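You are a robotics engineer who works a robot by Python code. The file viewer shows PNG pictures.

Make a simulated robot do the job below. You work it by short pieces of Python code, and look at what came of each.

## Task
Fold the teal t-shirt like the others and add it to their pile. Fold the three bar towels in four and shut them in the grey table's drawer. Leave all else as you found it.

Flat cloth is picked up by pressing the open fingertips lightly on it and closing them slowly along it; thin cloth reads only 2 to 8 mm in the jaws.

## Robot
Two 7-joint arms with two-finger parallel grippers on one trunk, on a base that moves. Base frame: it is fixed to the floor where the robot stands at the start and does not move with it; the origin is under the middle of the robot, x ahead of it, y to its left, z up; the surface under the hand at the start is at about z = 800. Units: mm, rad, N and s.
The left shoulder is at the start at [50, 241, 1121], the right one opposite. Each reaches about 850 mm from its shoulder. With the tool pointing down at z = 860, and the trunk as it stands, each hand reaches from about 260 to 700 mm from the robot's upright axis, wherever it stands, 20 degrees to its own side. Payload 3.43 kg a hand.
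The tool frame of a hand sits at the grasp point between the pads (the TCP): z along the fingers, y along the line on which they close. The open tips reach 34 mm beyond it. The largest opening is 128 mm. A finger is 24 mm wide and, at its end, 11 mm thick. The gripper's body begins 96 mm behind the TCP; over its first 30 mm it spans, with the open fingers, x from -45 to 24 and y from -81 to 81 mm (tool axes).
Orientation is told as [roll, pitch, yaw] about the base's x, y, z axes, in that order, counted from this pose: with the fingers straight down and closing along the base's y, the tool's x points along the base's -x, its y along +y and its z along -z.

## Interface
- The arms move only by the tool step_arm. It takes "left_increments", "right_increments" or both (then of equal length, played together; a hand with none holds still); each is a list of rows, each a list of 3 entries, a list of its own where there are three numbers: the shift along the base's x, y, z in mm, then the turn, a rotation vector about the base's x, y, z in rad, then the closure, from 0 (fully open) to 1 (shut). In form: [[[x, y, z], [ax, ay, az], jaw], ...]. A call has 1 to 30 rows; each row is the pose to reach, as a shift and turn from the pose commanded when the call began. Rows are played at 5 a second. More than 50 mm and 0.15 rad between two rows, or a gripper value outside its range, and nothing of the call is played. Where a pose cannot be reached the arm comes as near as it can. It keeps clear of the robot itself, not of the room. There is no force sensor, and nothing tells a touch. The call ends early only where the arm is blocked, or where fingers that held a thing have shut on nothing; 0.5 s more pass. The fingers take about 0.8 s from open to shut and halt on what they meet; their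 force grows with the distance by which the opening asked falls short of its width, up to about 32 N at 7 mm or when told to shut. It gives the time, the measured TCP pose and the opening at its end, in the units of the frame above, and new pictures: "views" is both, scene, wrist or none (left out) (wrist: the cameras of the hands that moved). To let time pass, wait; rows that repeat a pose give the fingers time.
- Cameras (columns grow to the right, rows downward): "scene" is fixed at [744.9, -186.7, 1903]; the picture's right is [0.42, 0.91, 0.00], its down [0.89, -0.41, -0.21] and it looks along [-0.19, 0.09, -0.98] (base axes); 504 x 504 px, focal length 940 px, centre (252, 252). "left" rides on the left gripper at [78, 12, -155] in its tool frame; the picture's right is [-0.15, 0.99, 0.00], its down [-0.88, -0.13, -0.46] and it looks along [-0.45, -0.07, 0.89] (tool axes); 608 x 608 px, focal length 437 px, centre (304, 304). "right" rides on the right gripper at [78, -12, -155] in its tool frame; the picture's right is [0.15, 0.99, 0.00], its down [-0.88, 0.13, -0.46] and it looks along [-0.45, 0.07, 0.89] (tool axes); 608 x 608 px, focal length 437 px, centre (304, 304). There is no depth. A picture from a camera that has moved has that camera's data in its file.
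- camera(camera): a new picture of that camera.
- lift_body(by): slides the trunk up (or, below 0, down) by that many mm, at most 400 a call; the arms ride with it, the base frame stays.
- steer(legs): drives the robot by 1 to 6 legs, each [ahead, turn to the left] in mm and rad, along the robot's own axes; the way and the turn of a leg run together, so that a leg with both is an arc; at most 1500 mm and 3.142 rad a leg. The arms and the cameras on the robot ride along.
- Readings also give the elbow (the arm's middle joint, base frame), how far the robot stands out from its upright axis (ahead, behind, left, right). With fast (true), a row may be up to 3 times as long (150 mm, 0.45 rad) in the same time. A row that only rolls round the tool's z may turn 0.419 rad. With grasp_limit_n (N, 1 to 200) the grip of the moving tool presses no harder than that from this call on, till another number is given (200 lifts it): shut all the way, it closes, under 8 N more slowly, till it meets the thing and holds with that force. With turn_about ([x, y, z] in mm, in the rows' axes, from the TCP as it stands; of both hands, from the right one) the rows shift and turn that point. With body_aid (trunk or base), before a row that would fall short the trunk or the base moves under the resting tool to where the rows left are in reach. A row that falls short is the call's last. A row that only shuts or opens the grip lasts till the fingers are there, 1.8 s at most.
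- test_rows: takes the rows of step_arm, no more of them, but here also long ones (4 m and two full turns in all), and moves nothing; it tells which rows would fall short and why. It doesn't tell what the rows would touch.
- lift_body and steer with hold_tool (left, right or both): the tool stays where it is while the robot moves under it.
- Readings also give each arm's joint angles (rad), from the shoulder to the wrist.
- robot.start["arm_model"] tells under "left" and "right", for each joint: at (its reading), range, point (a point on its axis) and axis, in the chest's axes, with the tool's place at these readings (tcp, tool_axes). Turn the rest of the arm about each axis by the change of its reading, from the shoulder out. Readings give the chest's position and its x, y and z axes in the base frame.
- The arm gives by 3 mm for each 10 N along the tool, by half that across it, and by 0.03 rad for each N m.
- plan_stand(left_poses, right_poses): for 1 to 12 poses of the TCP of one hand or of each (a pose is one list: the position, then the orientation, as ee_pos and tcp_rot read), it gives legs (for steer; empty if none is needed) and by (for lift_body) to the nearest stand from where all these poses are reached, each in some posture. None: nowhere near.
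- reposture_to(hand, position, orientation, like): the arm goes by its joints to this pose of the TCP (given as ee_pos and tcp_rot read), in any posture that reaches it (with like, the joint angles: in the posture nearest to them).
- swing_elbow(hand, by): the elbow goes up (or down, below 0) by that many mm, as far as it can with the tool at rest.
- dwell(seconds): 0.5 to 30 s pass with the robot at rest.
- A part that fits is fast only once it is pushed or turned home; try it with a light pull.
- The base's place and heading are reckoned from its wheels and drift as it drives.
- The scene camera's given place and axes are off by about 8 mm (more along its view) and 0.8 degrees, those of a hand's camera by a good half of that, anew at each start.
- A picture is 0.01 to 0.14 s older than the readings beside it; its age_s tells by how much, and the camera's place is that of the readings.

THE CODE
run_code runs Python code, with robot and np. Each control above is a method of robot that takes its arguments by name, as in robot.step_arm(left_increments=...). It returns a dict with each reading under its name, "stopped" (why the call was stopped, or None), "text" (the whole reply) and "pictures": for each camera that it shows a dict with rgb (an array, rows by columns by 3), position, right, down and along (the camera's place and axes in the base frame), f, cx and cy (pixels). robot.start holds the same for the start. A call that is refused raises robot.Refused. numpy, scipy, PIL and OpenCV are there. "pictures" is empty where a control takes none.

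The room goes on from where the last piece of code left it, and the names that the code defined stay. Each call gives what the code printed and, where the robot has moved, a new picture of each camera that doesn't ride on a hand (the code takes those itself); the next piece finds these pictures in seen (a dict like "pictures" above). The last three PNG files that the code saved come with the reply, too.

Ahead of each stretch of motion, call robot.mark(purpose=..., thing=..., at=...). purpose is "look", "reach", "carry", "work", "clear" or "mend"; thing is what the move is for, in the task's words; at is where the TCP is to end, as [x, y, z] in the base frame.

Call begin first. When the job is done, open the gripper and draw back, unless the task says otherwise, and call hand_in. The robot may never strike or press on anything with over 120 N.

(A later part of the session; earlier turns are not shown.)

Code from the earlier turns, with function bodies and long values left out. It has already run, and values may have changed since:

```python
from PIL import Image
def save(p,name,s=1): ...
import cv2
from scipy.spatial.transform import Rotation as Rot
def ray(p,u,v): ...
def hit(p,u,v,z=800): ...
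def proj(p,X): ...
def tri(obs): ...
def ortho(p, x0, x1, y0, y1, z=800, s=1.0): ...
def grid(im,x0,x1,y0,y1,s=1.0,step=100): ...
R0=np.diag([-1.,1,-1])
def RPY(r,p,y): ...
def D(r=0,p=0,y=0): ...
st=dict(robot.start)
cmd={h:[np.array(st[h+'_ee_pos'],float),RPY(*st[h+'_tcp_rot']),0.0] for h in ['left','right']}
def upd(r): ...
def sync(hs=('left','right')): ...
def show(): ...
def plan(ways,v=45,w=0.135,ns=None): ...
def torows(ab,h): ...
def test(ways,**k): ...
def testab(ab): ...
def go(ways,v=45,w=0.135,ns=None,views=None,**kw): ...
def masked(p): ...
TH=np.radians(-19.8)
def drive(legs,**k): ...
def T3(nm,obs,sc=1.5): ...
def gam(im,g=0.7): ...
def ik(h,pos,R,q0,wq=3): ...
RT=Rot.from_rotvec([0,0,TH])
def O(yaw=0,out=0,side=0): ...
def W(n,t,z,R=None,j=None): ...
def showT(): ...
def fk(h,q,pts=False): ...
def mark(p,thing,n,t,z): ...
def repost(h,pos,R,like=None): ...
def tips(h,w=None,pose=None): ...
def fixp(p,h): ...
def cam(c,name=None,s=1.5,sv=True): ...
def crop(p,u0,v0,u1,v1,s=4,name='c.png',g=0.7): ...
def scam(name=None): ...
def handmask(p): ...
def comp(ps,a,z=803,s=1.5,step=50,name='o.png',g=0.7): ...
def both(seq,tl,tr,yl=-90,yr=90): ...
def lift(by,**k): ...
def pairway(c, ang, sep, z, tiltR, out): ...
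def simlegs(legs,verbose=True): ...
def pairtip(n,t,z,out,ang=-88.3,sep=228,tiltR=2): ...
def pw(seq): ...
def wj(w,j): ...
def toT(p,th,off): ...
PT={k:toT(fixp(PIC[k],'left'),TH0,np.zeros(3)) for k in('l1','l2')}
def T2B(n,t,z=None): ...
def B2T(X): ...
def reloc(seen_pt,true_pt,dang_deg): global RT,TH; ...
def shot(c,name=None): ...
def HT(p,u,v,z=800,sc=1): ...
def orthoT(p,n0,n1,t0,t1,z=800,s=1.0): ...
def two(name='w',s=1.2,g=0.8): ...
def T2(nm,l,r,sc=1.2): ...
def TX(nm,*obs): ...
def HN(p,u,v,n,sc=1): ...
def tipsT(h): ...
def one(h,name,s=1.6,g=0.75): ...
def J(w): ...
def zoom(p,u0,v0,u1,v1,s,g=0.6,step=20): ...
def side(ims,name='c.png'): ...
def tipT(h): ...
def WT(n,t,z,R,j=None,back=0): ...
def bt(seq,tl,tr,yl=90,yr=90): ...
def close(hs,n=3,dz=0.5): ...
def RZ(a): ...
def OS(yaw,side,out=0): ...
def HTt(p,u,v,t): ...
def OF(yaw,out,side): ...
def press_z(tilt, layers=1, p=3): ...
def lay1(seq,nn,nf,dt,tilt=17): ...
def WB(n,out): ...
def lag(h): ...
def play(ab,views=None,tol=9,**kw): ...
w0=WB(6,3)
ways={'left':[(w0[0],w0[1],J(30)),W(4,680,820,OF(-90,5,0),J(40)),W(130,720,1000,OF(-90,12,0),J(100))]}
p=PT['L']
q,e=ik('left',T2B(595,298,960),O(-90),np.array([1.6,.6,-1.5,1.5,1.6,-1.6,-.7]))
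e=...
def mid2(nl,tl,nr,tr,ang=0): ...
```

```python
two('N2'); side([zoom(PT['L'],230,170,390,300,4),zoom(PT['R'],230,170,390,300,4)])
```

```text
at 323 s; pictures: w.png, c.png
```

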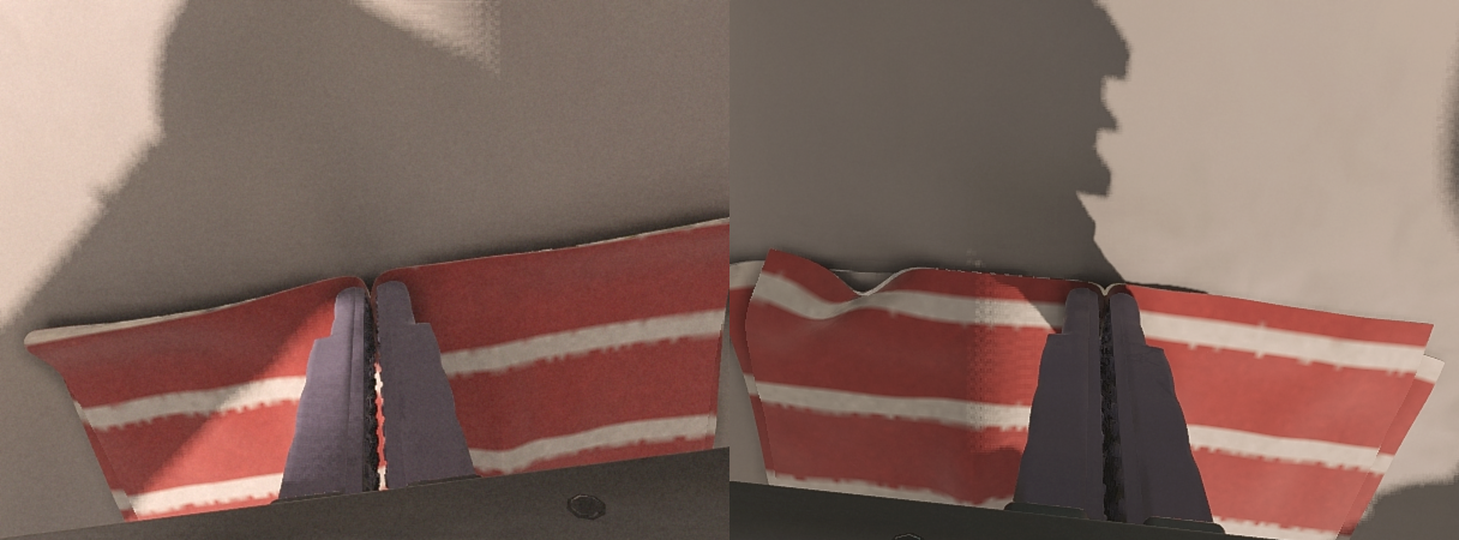

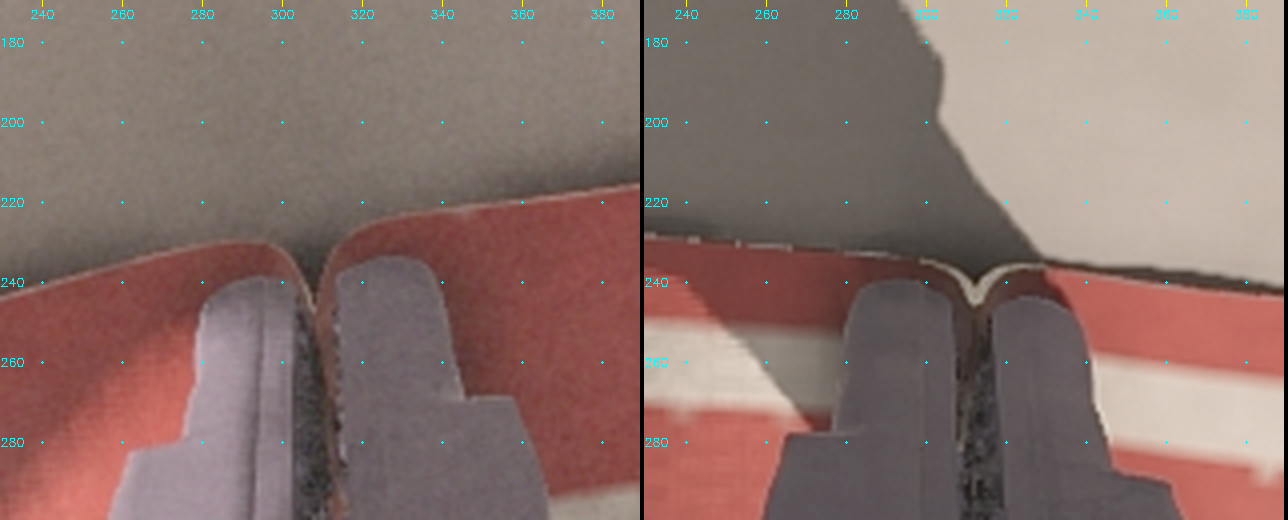

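```python
mark('mend','red bar towel',594,129,833)
Rr=O(90)
go({'right':[WT(594,122,802,Rr,J(46)),WT(594,124,809,Rr,J(52)),WT(594,129,809,Rr),WT(594,129,798.3,Rr)]},v=[10,8,8,6],ns=[2,1,1,0]); showT()
def slowclose(hs,n=12):
    # tiny height changes keep the rows at their normal pace
    ab={h:[(cmd[h][0]+[0,0,0.0],cmd[h][1],cmd[h][2]+(1-cmd[h][2])*(i+1)/n) for i in range(n)] for h in hs}
    return play(ab)
slowclose(['right'],11); showT(); two('N2'); side([zoom(PT['R'],230,170,390,300,4),zoom(PT['S'],240,160,470,430,2)])
```

```text
left [593.4 297.3 836.8] err [ 0.1 -0.8  1.6] roterr 0.4 w 3.1 q [ 1.28  0.46 -1.62  1.42  1.34 -1.36 -0.6 ] elb [ 414.  530. 1139.]
right [594.  128.9 836.6] err [-0.  -0.   4.3] roterr 0.2 w 52.1 q [ 1.4   0.22 -1.8   1.29  1.47 -1.27 -0.45] elb [ 452. -120. 1163.]
t 325.5 base [ 91. 165.] 1.0 chest z 1221.2 stopped None
left [593.4 297.1 836.7] err [ 0.1 -1.   1.5] roterr 0.4 w 3.1 q [ 1.28  0.46 -1.62  1.42  1.34 -1.36 -0.6 ] elb [ 414.  530. 1139.]
right [594.2 129.5 836.7] err [0.4 0.5 4.4] roterr 0.5 w 5.0 q [ 1.39  0.22 -1.8   1.29  1.47 -1.27 -0.44] elb [ 452. -120. 1162.]
t 335.1 base [ 91. 165.] 1.0 chest z 1221.0 stopped None
at 335 s; pictures: scene, w.png, c.png
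```

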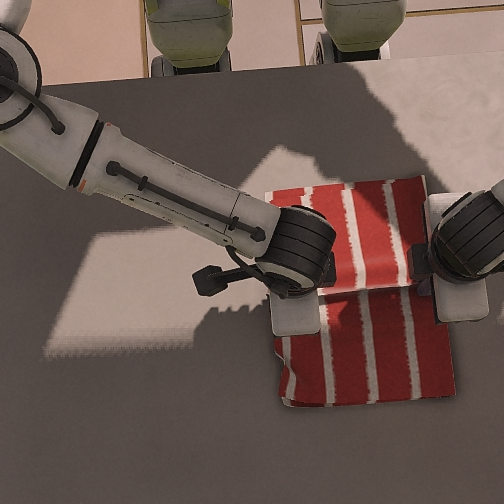

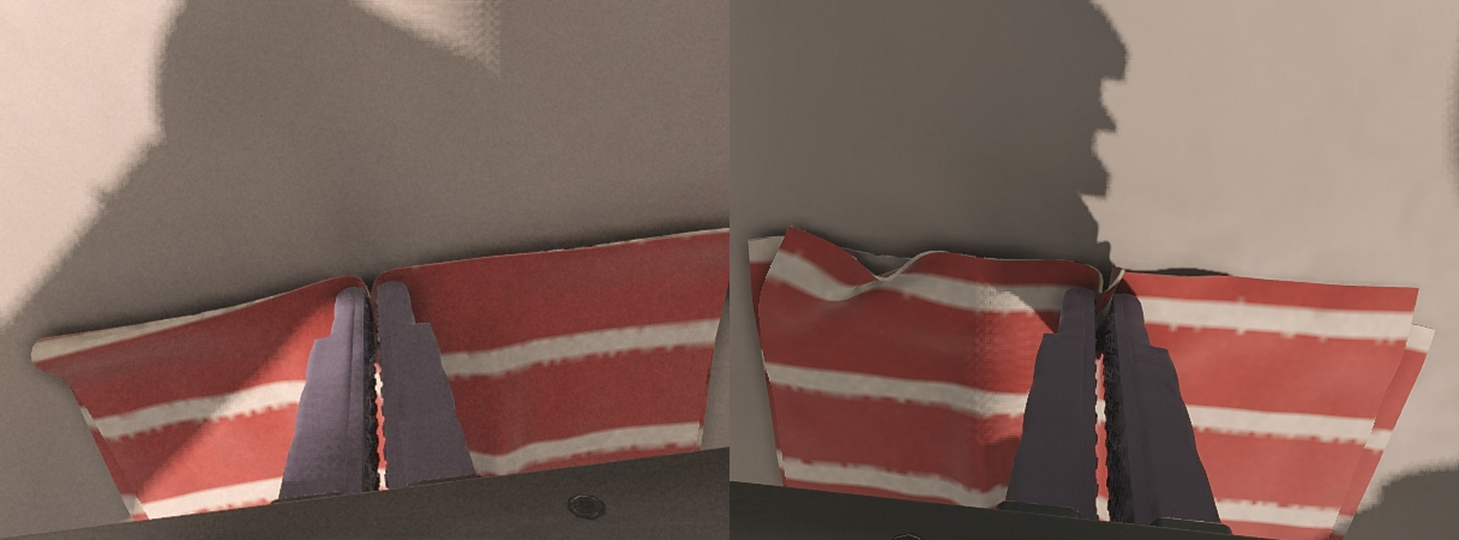

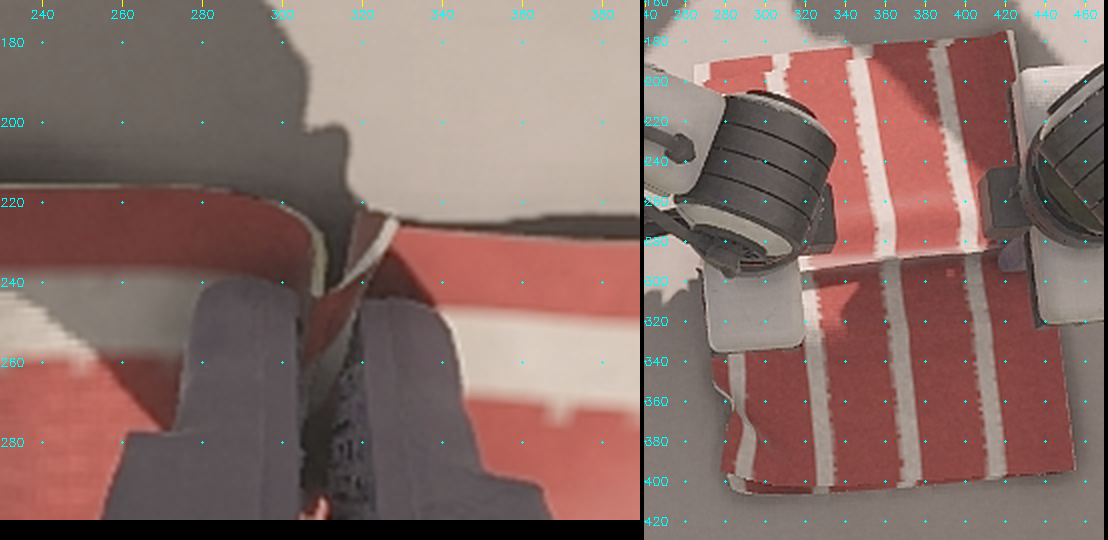

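```python
mark('work','red bar towel',540,299,1010)
go({'left':[WT(593,298,845,O(-90)),WT(550,298,975,O(-90))],'right':[WT(594,128,845,O(90)),WT(550,127,975,O(90))]},v=[16,22]); showT(); two('O')
side([zoom(PT['L'],230,120,390,300,4),zoom(PT['R'],230,120,390,300,4)])
```

```text
left [ 549.8  297.8 1009.4] err [-0.2 -0.2  0.4] roterr 0.4 w 3.1 q [ 1.55  0.58 -1.47  1.74  1.57 -1.66 -0.42] elb [ 410.  563. 1217.]
right [ 549.7  127.4 1010. ] err [-0.2  0.5  1. ] roterr 0.4 w 4.6 q [ 1.69  0.34 -1.64  1.63  1.68 -1.53 -0.27] elb [ 448. -157. 1254.]
t 337.6 base [ 91. 165.] 1.0 chest z 1220.9 stopped None
at 338 s; pictures: scene, w.png, c.png
```

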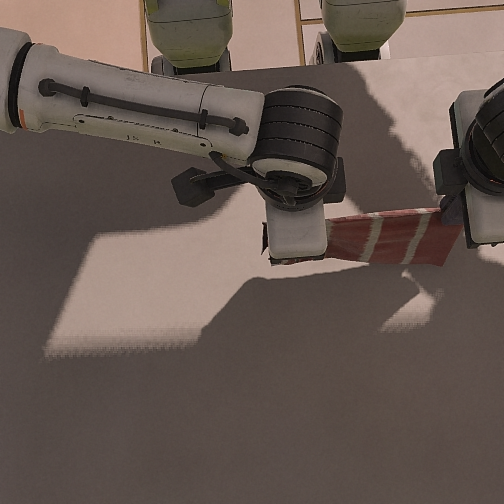

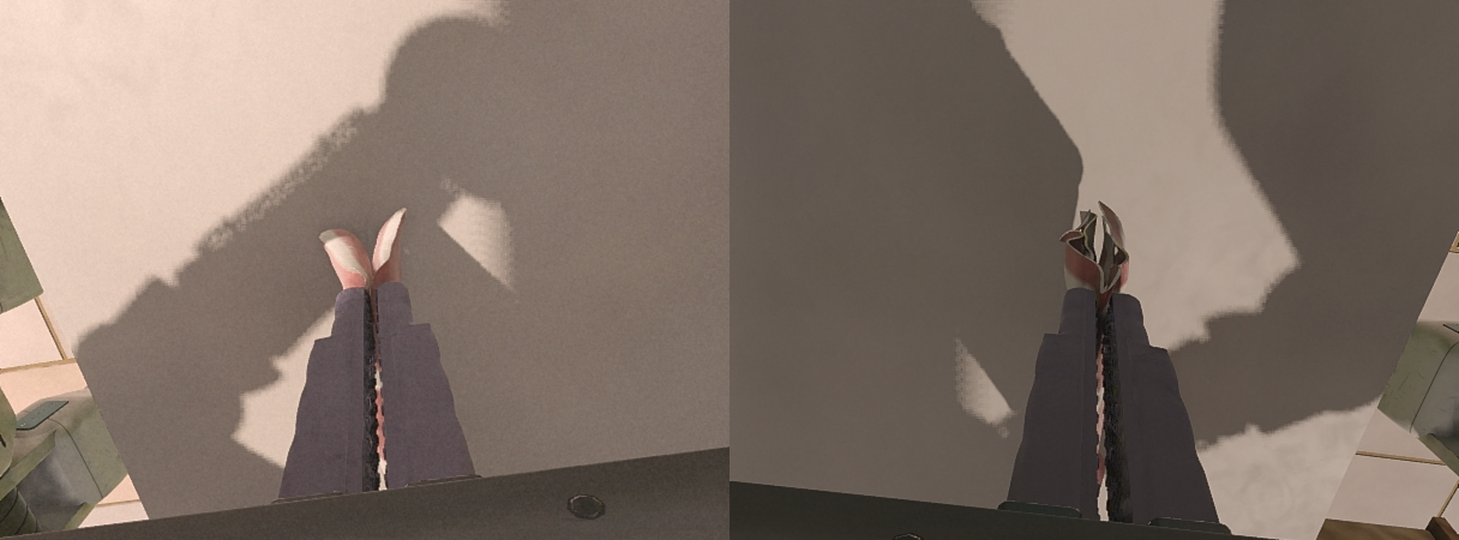

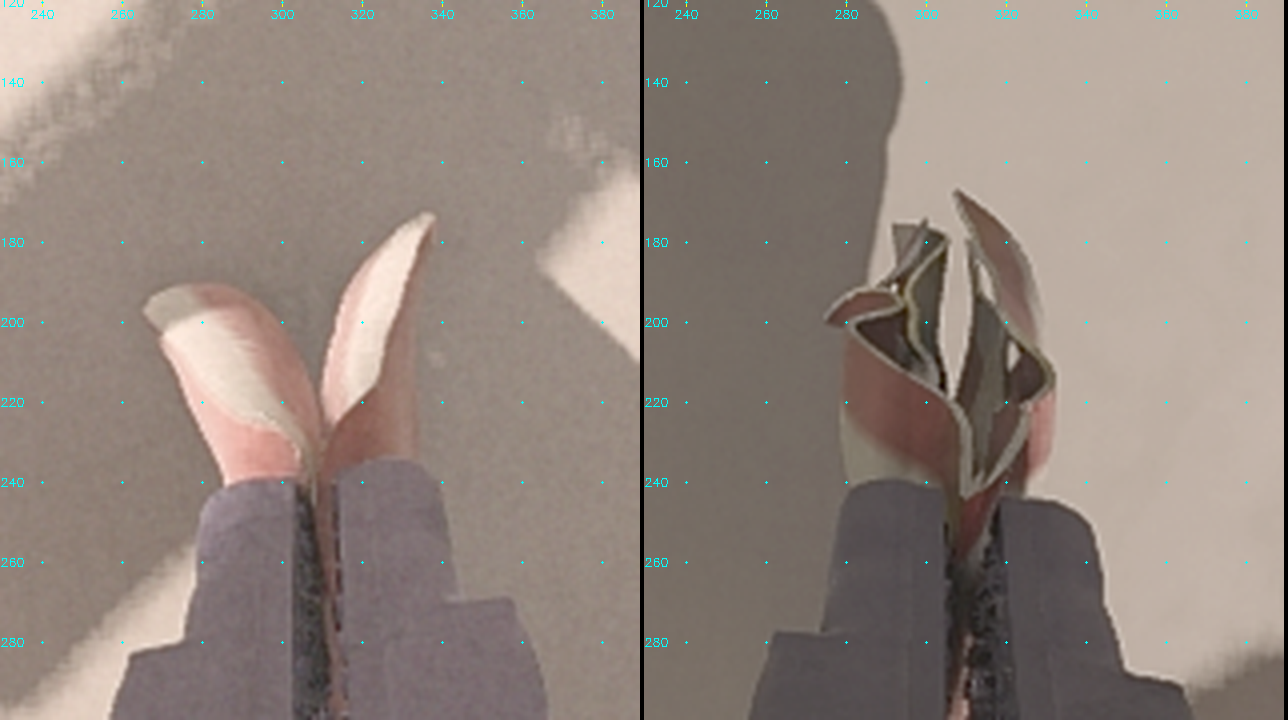

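```python
def virt(ways,nb,tb,deg):
    b=st['robot x, y, heading']; Pb=T2B(nb,tb,0); d=b[2]-(TH+np.radians(deg)); Rd=Rot.from_rotvec([0,0,d]); c=np.array([b[0],b[1],0])
    return {h:[(None if p is None else Rd.apply(np.array(p)-Pb)+c,None if R is None else Rd*R,j) for p,R,j in w] for h,w in ways.items()}
def pairT(n,t,z,out,j,sep,ang=0,side=0):
    a=np.radians(ang); d=np.array([-np.sin(a),np.cos(a)])*sep/2
    return WT(n+d[0],t+d[1],z,RZ(ang)*OF(-90,out,side),j),WT(n-d[0],t-d[1],z,RZ(ang)*OF(90,out,side),j)
def drawerseq(sep,zf,tc=679,L=128):
    return [pairT(245,tc-15,950,0,1,sep,28),pairT(250,tc,900,0,1,sep,0),pairT(272,tc,zf+L+12,0,1,sep),pairT(268,tc,zf+L-6,0,1,sep),pairT(160,tc,zf+28,10,1,sep),pairT(132,tc,zf+14,14,1,sep)]
def drawerrel(sep,zf,tc=679):
    return [pairT(131,tc,zf+16,14,J(26),sep),pairT(112,tc,zf+18,10,J(26),sep),pairT(112,tc,zf+45,7,J(30),sep),pairT(165,tc,830,0,J(60),sep),pairT(190,tc,900,0,J(90),sep+40)]
w=pw(drawerseq(171,665)+drawerrel(171,665))
test(virt(w,62,220,60)); test(virt(w,62,190,62))
legs=[[-110,np.radians(59)],[125,0]]; simlegs(legs);
```

```text
26 rows: right hand would fall short: row 17, 18, 19, 20, 21 (row 17: the arm would meet the robot's body; short by 17.0 mm and 0.017 rad; another posture of the arm reaches the last pose; with body_aid the robot looks for a place from which the rows are in reach)
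26 rows: right hand would fall short: row 17, 18, 19, 20, 21, 22 (row 17: the arm would meet the robot's body; short by 23.0 mm and 0.035 rad; the last pose is in reach with the trunk moved by -50.0 mm; with body_aid the robot looks for a place from which the rows are in reach)
1 112 60.0
63 220 60.0
max hip n 272.0
at 340 s; pictures: scene
```

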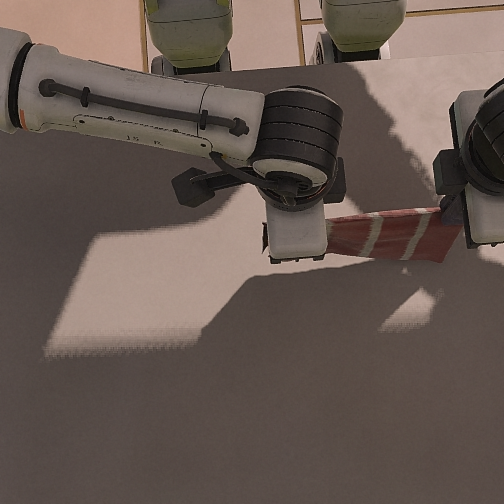

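```python
for b in [(55,230,70),(45,250,75),(40,230,80)]:
    print(b,end=' '); test(virt(w,*b))
legs=[[-85,np.radians(74)],[130,0]]; simlegs(legs);
```

```text
(55, 230, 70) 27 rows: every row is in reach
(45, 250, 75) 27 rows: left hand would fall short: row 12, 13, 14 (row 12: the arm would meet the robot's body; short by 9.0 mm and 0.0 rad; the last pose is in reach with the trunk moved by -50.0 mm; with body_aid the robot looks for a place from which the rows are in reach)
(40, 230, 80) 28 rows: left hand would fall short: row 10, 11, 12, 13, 14, 15, 16, 17 (row 10: the arm would meet the robot's body; short by 17.0 mm and 0.122 rad; the last pose is in reach with the trunk moved by -50.0 mm; with body_aid the robot looks for a place from which the rows are in reach)
29 116 75.0
63 242 75.0
max hip n 274.0
at 340 s; pictures: scene
```

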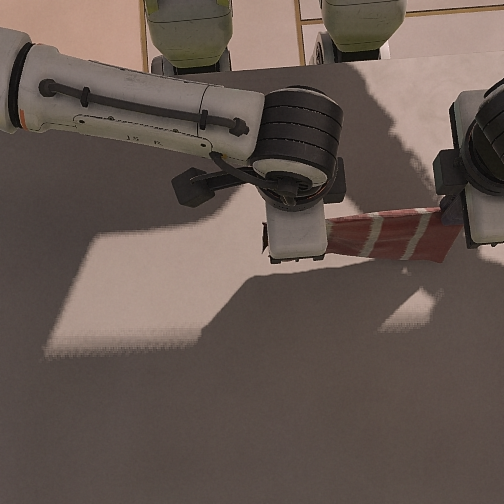

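```python
LEG_OUT=[[-100,np.radians(69)],[125,0]]; simlegs(LEG_OUT)
mark('carry','red bar towel',200,690,1010)
drive(LEG_OUT); showT(); two('U')
```

```text
15 110 70.0
58 228 70.0
max hip n 270.0
left [ 122.6  702.1 1007.1] err [0. 0. 0.] roterr 0.0 w 3.1 q [ 1.55  0.57 -1.47  1.74  1.57 -1.66 -0.42] elb [-177.  675. 1217.]
right [ 279.6  635.6 1007.6] err [0. 0. 0.] roterr 0.0 w 4.4 q [ 1.69  0.34 -1.64  1.62  1.68 -1.54 -0.28] elb [ 499.  430. 1254.]
t 343.6 base [ 67. 228.] 68.0 chest z 1220.9 stopped None
at 344 s; pictures: scene, w.png
```

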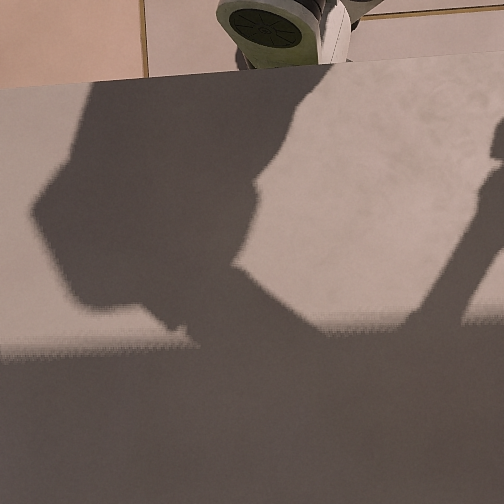

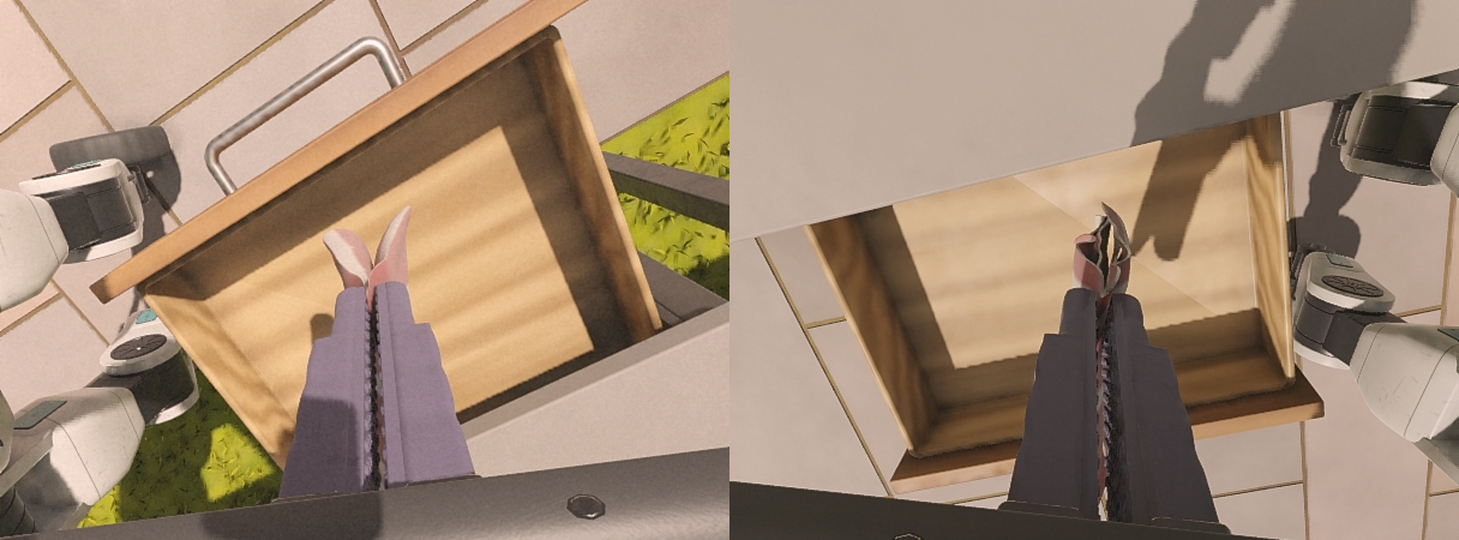

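```python
L,R=PT['L'],PT['R']
T2('front corner',(90,287),(1324,417)); T2('floor left',(524,58),(940,408)); T2('rim left',(556,33),(914,452)); T2('rim right',(146,294),(1291,383)); T2('floor right',(208,299),(1268,362))
e1=HT(R,730-729.6,240,800,1.2); e2=HT(R,1459-729.6,62,800,1.2); print(e1,e2,HT(L,468,440,800,1.2),HT(L,729,320,800,1.2))
print('front outer top',HT(R,891-729.6,491,766,1.2),HT(R,1324-729.6,417,766,1.2),HT(L,90,287,766,1.2),HT(L,533,0,766,1.2))
```

```text
front corner [ 56. 476. 769.] [array([-0.7,  0.2]), array([-0.5, -0.2])]
floor left [ 97. 854. 670.] [array([-1.6,  0.3]), array([-1.1, -0. ])]
rim left [ 89. 865. 737.] [array([-0., -0.]), array([ 0., -0.])]
rim right [ 84. 496. 748.] [array([-1.4,  0.4]), array([-1.3, -0.4])]
floor right [113. 523. 742.] [array([-11.8,   3.9]), array([-11.7,  -2.6])]
[328.8 879.6 800. ] [316.6 392.4 800. ] [319.7 671.3 800. ] [322.1 886.8 800. ]
front outer top [ 69.1 887.5 766. ] [ 52.7 473.9 766. ] [ 55.7 473.9 766. ] [ 62.7 850.2 766. ]
at 344 s; pictures: none, as the robot has not moved
```

```python
reloc((321.5,680.5),(303,679),-1.3); showT()
sq=drawerseq(171,667); sq[0]=pairT(215,672,950,0,1,171,35)
r=test(pw(sq+drawerrel(171,667)))
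if 'every row' in r['text']:
    mark('carry','red bar towel',270,679,840)
    go(pw(sq[:3]),v=[25,22,18],w=0.1); showT(); two('V')
```

```text
left [ 103.7  696.  1007.1] err [0. 0. 0.] roterr 0.0 w 3.1 q [ 1.55  0.57 -1.47  1.74  1.57 -1.66 -0.42] elb [-195.  662. 1217.]
right [ 262.1  633.2 1007.6] err [0. 0. 0.] roterr 0.0 w 4.4 q [ 1.69  0.34 -1.64  1.62  1.68 -1.54 -0.28] elb [ 486.  432. 1254.]
t 343.6 base [ 59. 221.] 69.3 chest z 1220.9 stopped None
27 rows: every row is in reach
left [270.5 761.5 842.1] err [-2.4 -2.3  1.1] roterr 0.3 w 3.1 q [ 1.31 -0.18 -1.57  0.51  1.41 -1.36 -2.08] elb [  24.  601. 1142.]
right [271.3 591.8 842.3] err [-1.2 -1.4  1.3] roterr 0.2 w 4.4 q [ 1.43  0.39 -1.85  1.7   1.39 -1.26  0.99] elb [ 498.  421. 1174.]
t 350.4 base [ 59. 221.] 69.3 chest z 1220.7 stopped None
at 351 s; pictures: scene, w.png
```

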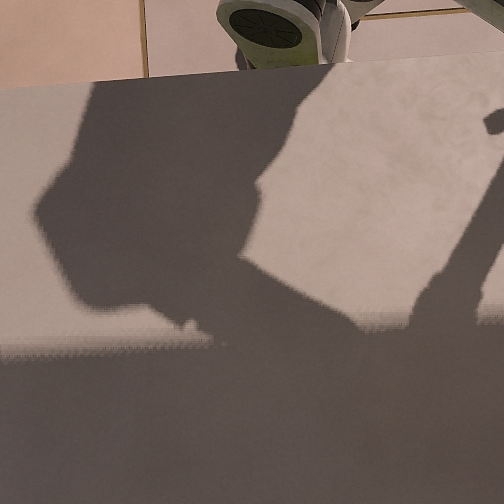

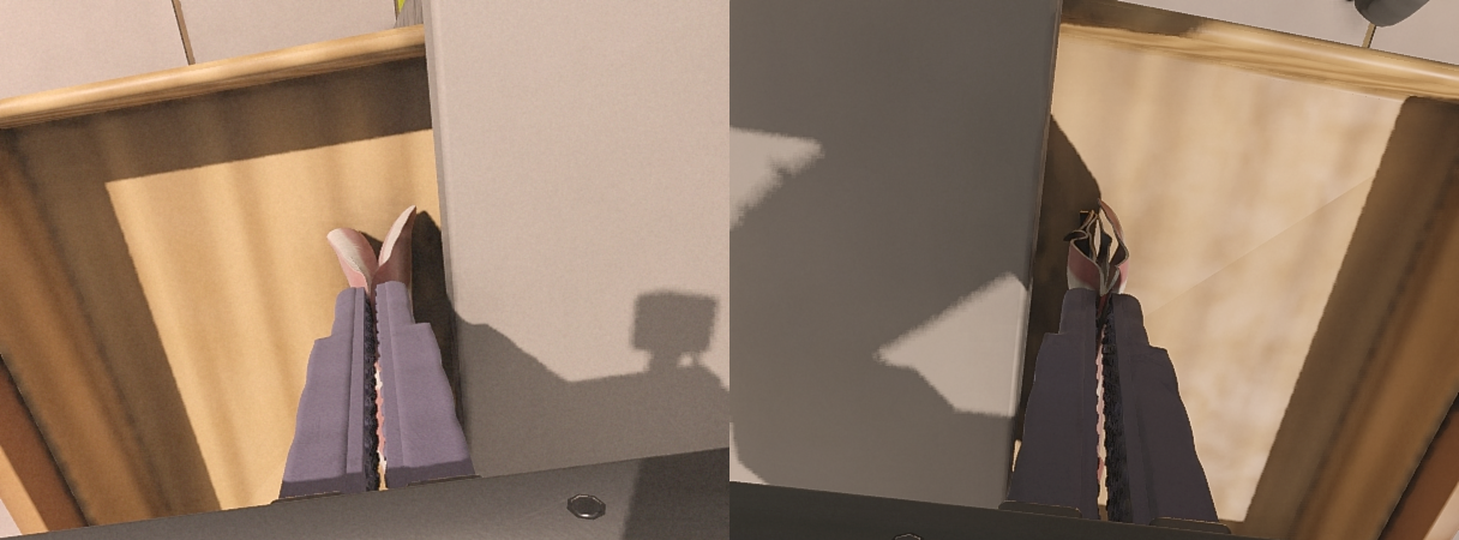

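```python
mark('carry','red bar towel',120,679,714)
sq2=[pairT(262,679,792,0,1,171),pairT(158,679,698,10,1,171),pairT(128,679,682,14,1,171)]
go(pw(sq2),v=[10,17,11]); showT(); two('V')
```

```text
left [118.9 761.5 716.4] err [-1.8 -2.5  1.4] roterr 0.5 w 3.1 q [ 1.03  0.47 -1.59  1.14  1.35 -0.92 -2.09] elb [-176.  627. 1075.]
right [118.7 591.4 716.6] err [-1.7 -1.6  1.6] roterr 0.2 w 4.4 q [ 0.89 -0.23 -1.67  1.05  0.82 -1.53  1.05] elb [ 299.  430. 1032.]
t 355.0 base [ 59. 221.] 69.3 chest z 1221.2 stopped None
at 355 s; pictures: scene, w.png
```

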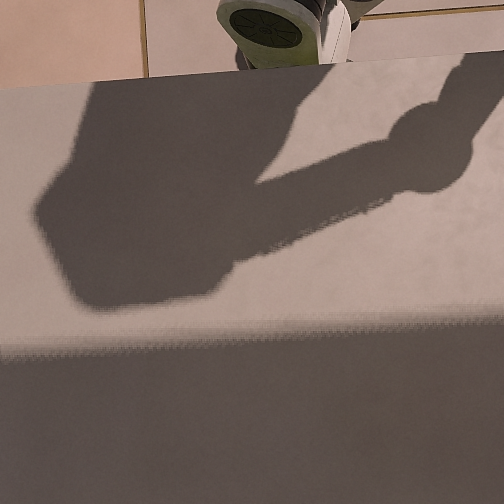

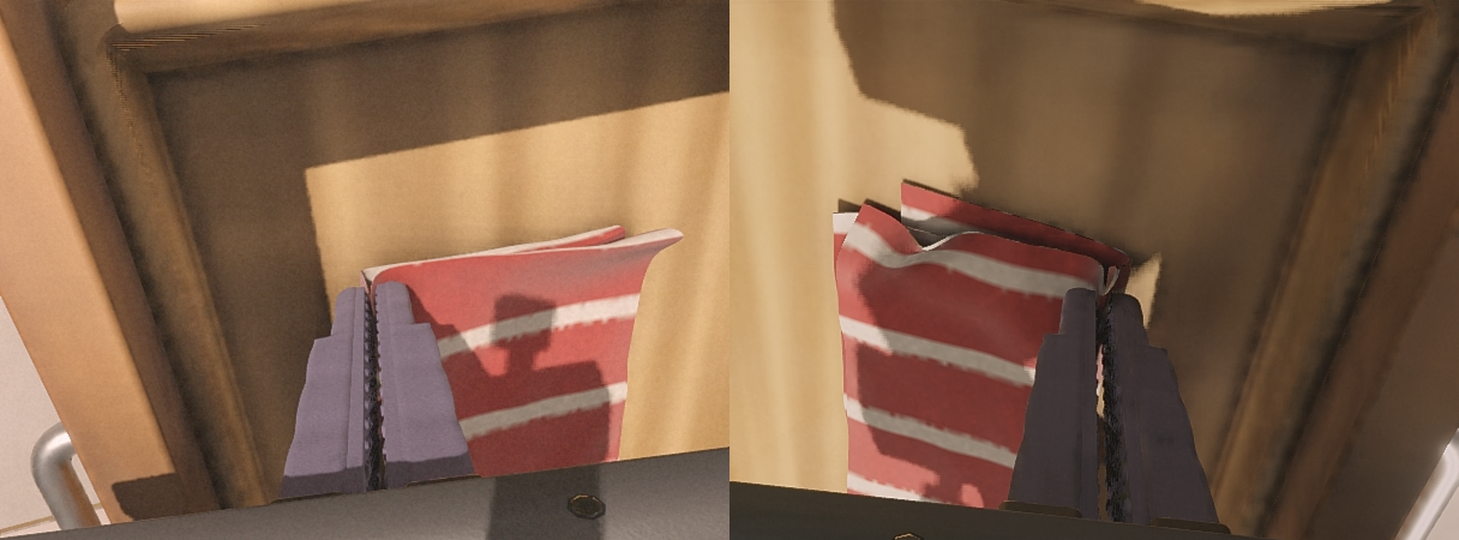

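```python
def drawerrel(sep,zf,tc=679,n0=128):
    return [pairT(n0,tc,zf+14,9,J(24),sep),pairT(n0-15,tc,zf+17,2,J(24),sep),pairT(n0-14,tc,zf+42,0,J(26),sep),pairT(150,tc,820,0,J(50),sep),pairT(190,tc-10,930,0,J(100),sep+50,25)]
w=pw(drawerrel(171,667)); v=[10,6,12,30,35]; ns=[3,0,0,0,0]
r=test(w,v=v,ns=ns)
if 'every row' in r['text']:
    mark('clear','red bar towel',190,670,964)
    go(w,v=v,ns=ns); showT(); two('W')
    a=(40,330,480,880); side([grid(gam(orthoT(PT[k],*a,z=675,s=1.7)),*a,s=1.7,step=50) for k in 'LR'],'o.png')
```

```text
17 rows: every row is in reach
left [141.7 766.8 965.4] err [-2.3 -1.7  1.4] roterr 0.6 w 100.2 q [ 1.51  0.41 -1.53  1.34  1.51 -1.56 -1.41] elb [-143.  665. 1203.]
right [235.9 566.9 965.8] err [-1.4 -1.6  1.8] roterr 0.4 w 99.5 q [ 1.31  0.37 -1.35  1.9   1.37 -1.76  0.68] elb [ 492.  419. 1149.]
t 359.0 base [ 59. 221.] 69.3 chest z 1221.1 stopped None
at 359 s; pictures: scene, w.png, o.png
```

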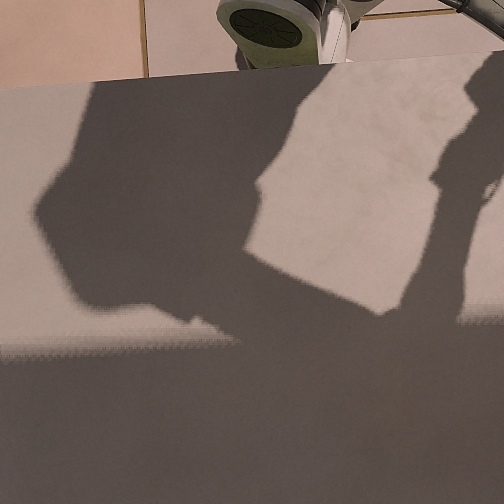

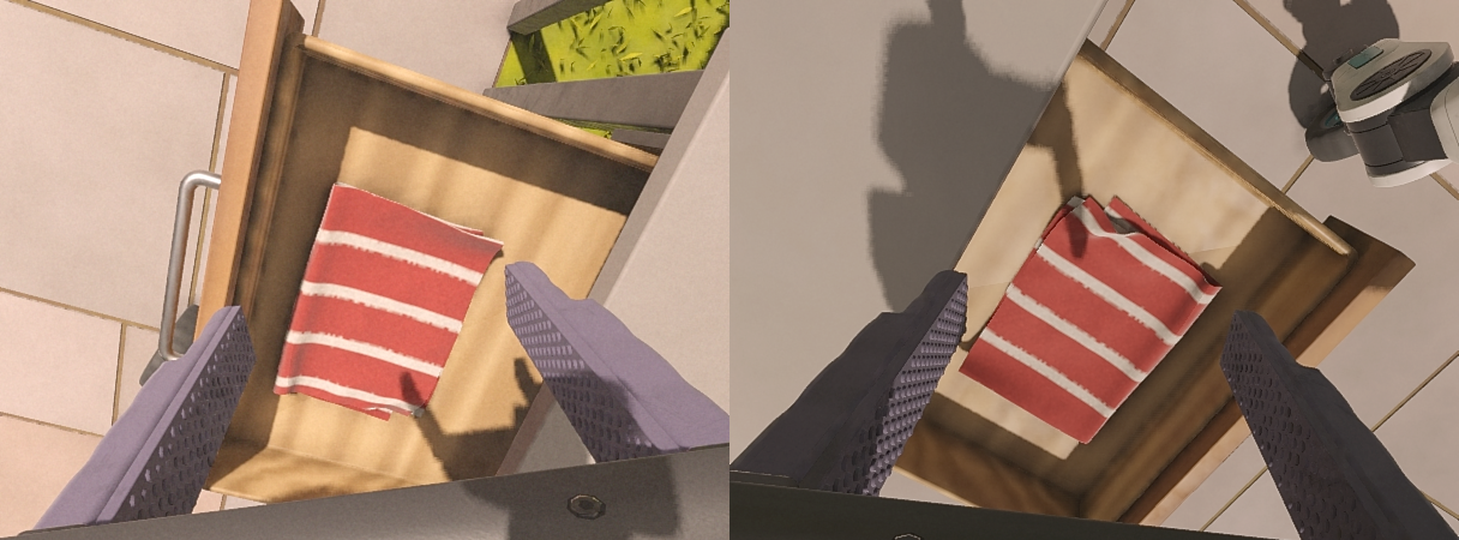

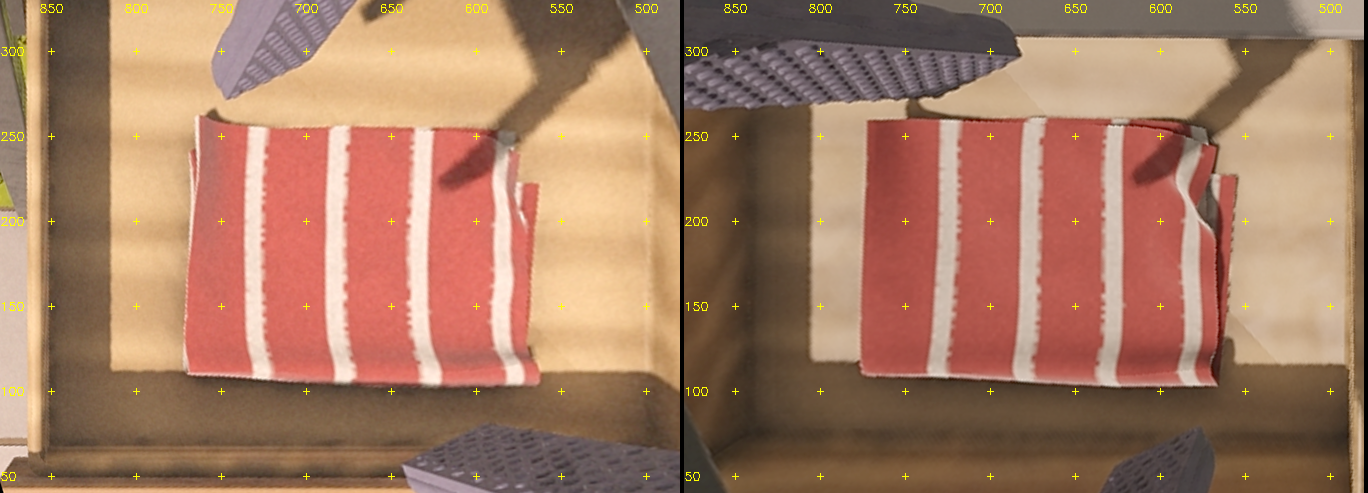

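```python
def legs_back(n1,t1):
    b=st['robot x, y, heading']; n,t=B2T([b[0],b[1]]); a=b[2]-TH
    d,r=np.linalg.solve([[-np.cos(a),np.sin(a)],[-np.sin(a),1-np.cos(a)]],[n1-n,t1-t]); return [[float(-d),0],[float(r*a),float(-a)]]
lg=legs_back(128,178); simlegs(lg)
mark('reach','blue bar towel',670,295,965)
drive(lg); showT(); two('y')
```

```text
13 98 69.3
128 178 0.0
max hip n 271.0
left [663.  305.8 965.6] err [0. 0. 0.] roterr 0.0 w 100.2 q [ 1.51  0.4  -1.53  1.33  1.51 -1.57 -1.41] elb [ 461.  530. 1203.]
right [512.3 143.3 965.5] err [0. 0. 0.] roterr 0.0 w 99.5 q [ 1.31  0.37 -1.35  1.9   1.37 -1.76  0.69] elb [ 472. -149. 1148.]
t 363.5 base [127. 178.] 1.6 chest z 1221.2 stopped None
at 363 s; pictures: scene, w.png
```

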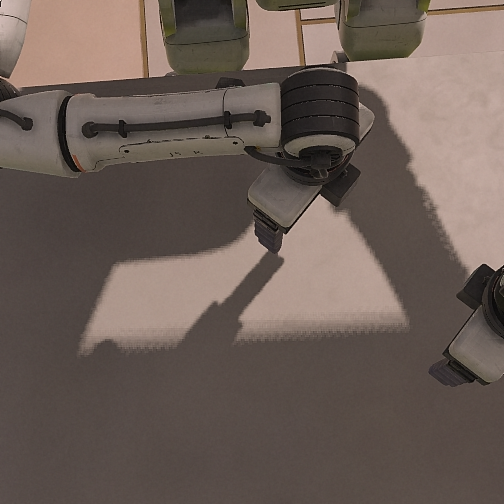

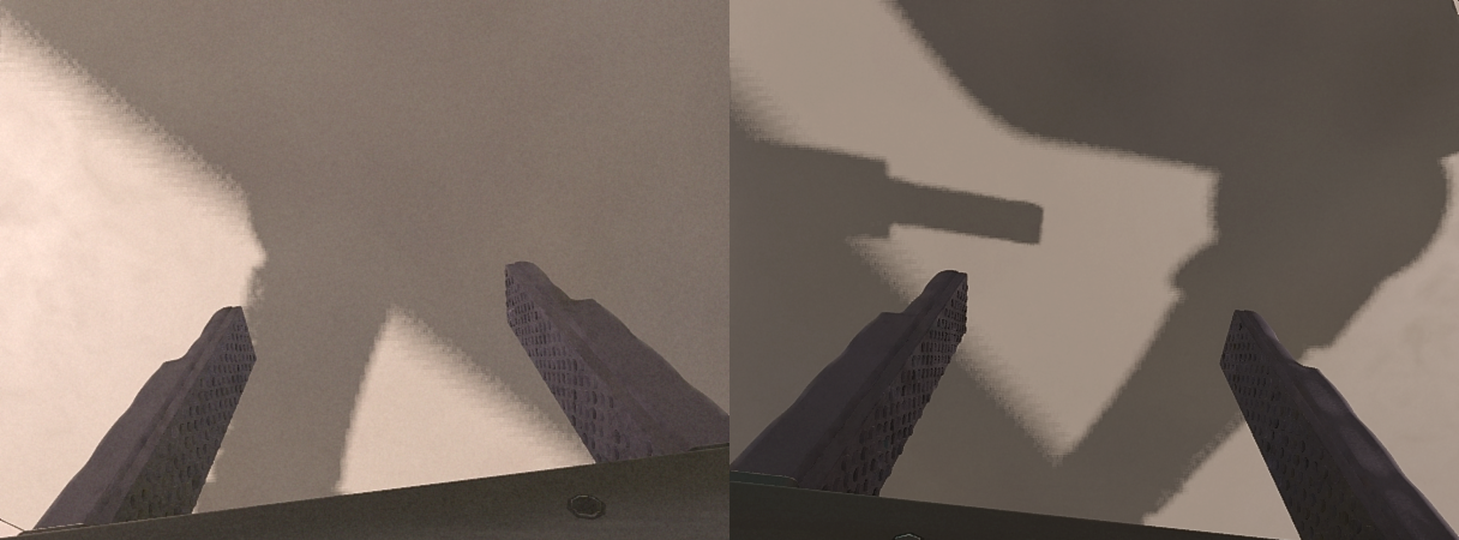

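```python
def tipcheck(boxes):
    S=PT['S']; ims=[]
    for h,(u0,v0,u1,v1) in boxes.items():
        im=zoom(S,u0,v0,u1,v1,7,step=10); p=np.array(st[h+'_ee_pos']); R=RPY(*st[h+'_tcp_rot']).as_matrix()@R0; w=st[h+'_grip_width']
        pts=B2T(np.array([p+R@np.array([x,y*(w/2+e),34]) for y in(-1,1) for x in(-12,12) for e in (0,11)]))
        for u,v in proj(S,pts)[0]: cv2.circle(im,(int((u-u0)*7),int((v-v0)*7)),3,(255,0,0),-1)
        ims.append(im)
    side(ims,'d.png')
tipcheck({'right':(235,195,315,275),'left':(415,330,495,410)})
def OA(az,tilt,yaw=0):
    """tips lean by tilt toward azimuth az (deg from +n); yaw 0 keeps the camera on the near side"""
    return RT*RZ(az)*Rot.from_rotvec([0,-np.radians(tilt),0])*RZ(yaw)
ways={'left':[W(700,770,1010,OA(35,15),J(100))],'right':[WT(600,-60,1130,OS(90,60),J(90))]}
r=test(ways)
if 'every row' in r['text']:
    mark('reach','blue bar towel',700,770,1010)
    go(ways,v=42); showT(); p=one('left','A',2,0.6)
```

```text
22 rows: every row is in reach
left [ 700.   769.4 1010.2] err [-0.2 -0.6  0.2] roterr 0.4 w 100.2 q [ 1.52  0.96 -1.39  0.84  1.34 -1.42  0.46] elb [ 358.  668. 1215.]
right [ 599.6  -89.3 1146.8] err [-0.4  0.3 -0.2] roterr 0.3 w 90.5 q [ 1.05  1.14 -0.7   1.47  2.32 -1.57 -1.16] elb [ 319. -336. 1164.]
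t 368.3 base [127. 178.] 1.6 chest z 1220.7 stopped None
at 368 s; pictures: scene, d.png, h.png
```

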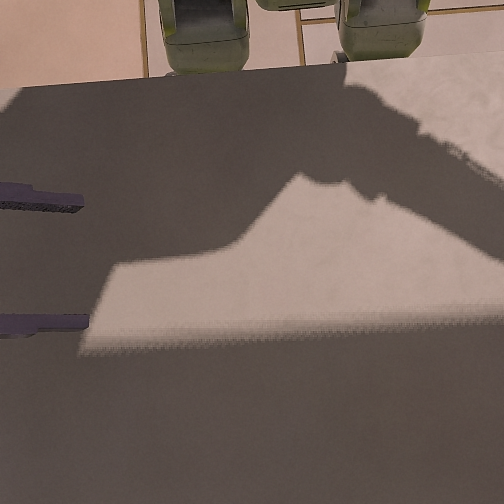

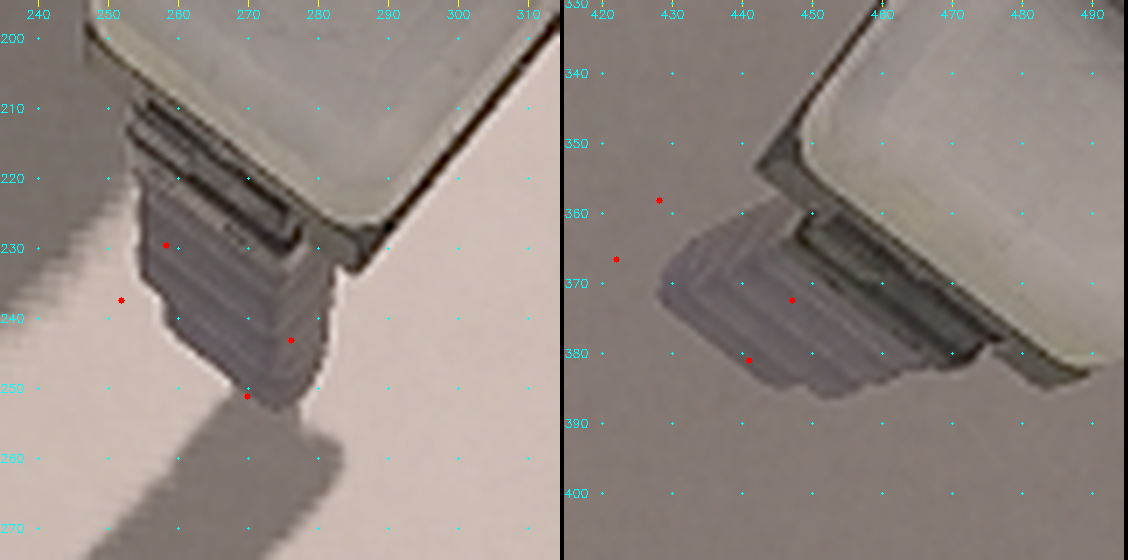

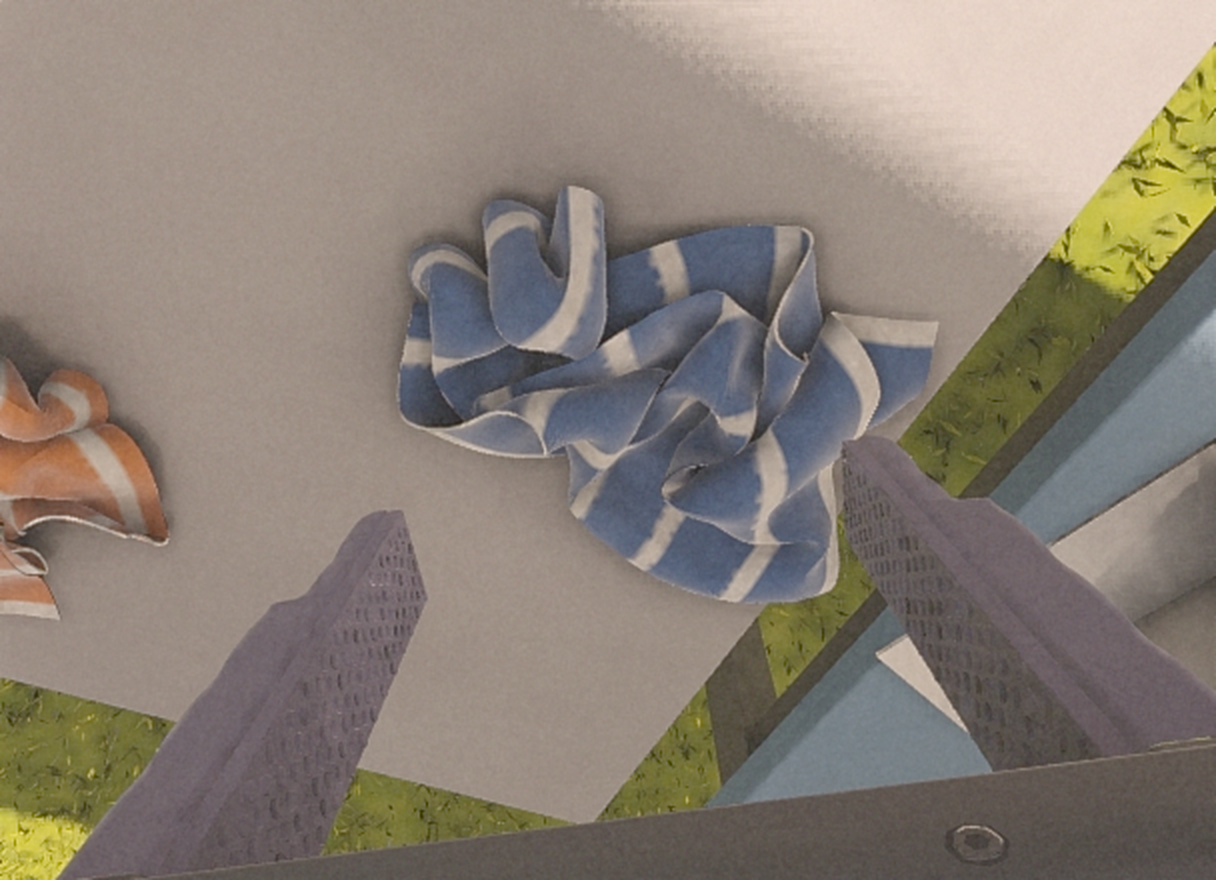

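```python
reloc((600,200),(604,205.5),0)
p=shot('left','A')
print(HT(p,938,322,802,2),HT(p,836,314,803,2),HT(p,925,392,802,2),HT(p,882,424,803,2)); print('edge',HT(p,1216,42,800,2),HT(p,596,822,800,2),HT(p,0,680,800,2))
TX('corner',('L',469,161),('l1',534/1.5,401/1.5),('l2',859/1.5,229/1.5))
a=(620,900,700,980)
Image.fromarray(grid(gam(orthoT(p,*a,z=802,s=3.2),.6),*a,s=3.2,step=20)).save('o.png')
```

```text
[675.8 913.7 802. ] [691.4 873.4 803. ] [703. 930. 802.] [723.5 922.5 803. ]
edge [557.  933.4 800. ] [1053.3  943.4  800. ] [1067.4  585.1  800. ]
corner [675. 907. 806.] [array([-3.8, -2.7]), array([ 1.5, -1.3]), array([-0. ,  3.2])]
at 368 s; pictures: o.png
```

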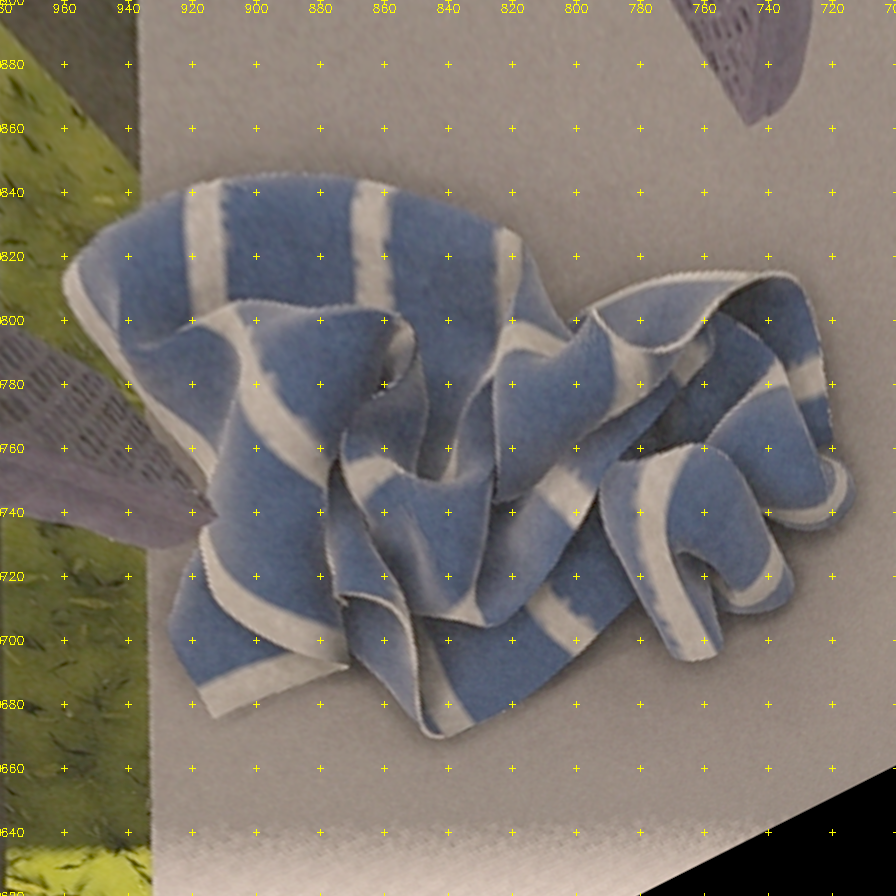

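```python
Rg=OA(42,30)
ways={'left':[WT(690,914,press_z(30),Rg,J(26),60),WT(690,914,press_z(30),Rg,J(26),16),WT(690,914,press_z(30),Rg,J(26),0)]}
r=test(ways)
if 'every row' in r['text']:
    mark('reach','blue bar towel',678,903,834)
    go({'left':ways['left'][:2]},v=[38,18]); showT(); p=shot('left','B'); Image.fromarray(zoom(p,190,130,430,340,4)).save('c.png')
    print(proj(p,[676,914,802])[0], proj(p,[683,907,802])[0])
```

```text
6 rows: every row is in reach
left [671.3 897.  847.8] err [-0.2 -0.3 -0.1] roterr 0.1 w 26.5 q [ 1.12  1.02 -1.41  0.65  1.39 -0.76  0.44] elb [ 332.  683. 1146.]
right [ 603.5  -84.2 1147.2] err [-0.6 -0.1  0.2] roterr 0.3 w 90.5 q [ 1.05  1.14 -0.7   1.48  2.32 -1.57 -1.16] elb [ 322. -330. 1165.]
t 370.4 base [131. 183.] 1.6 chest z 1221.7 stopped None
[328.04836071 232.77676572] [307.90304811 236.36225106]
at 370 s; pictures: scene, c.png
```

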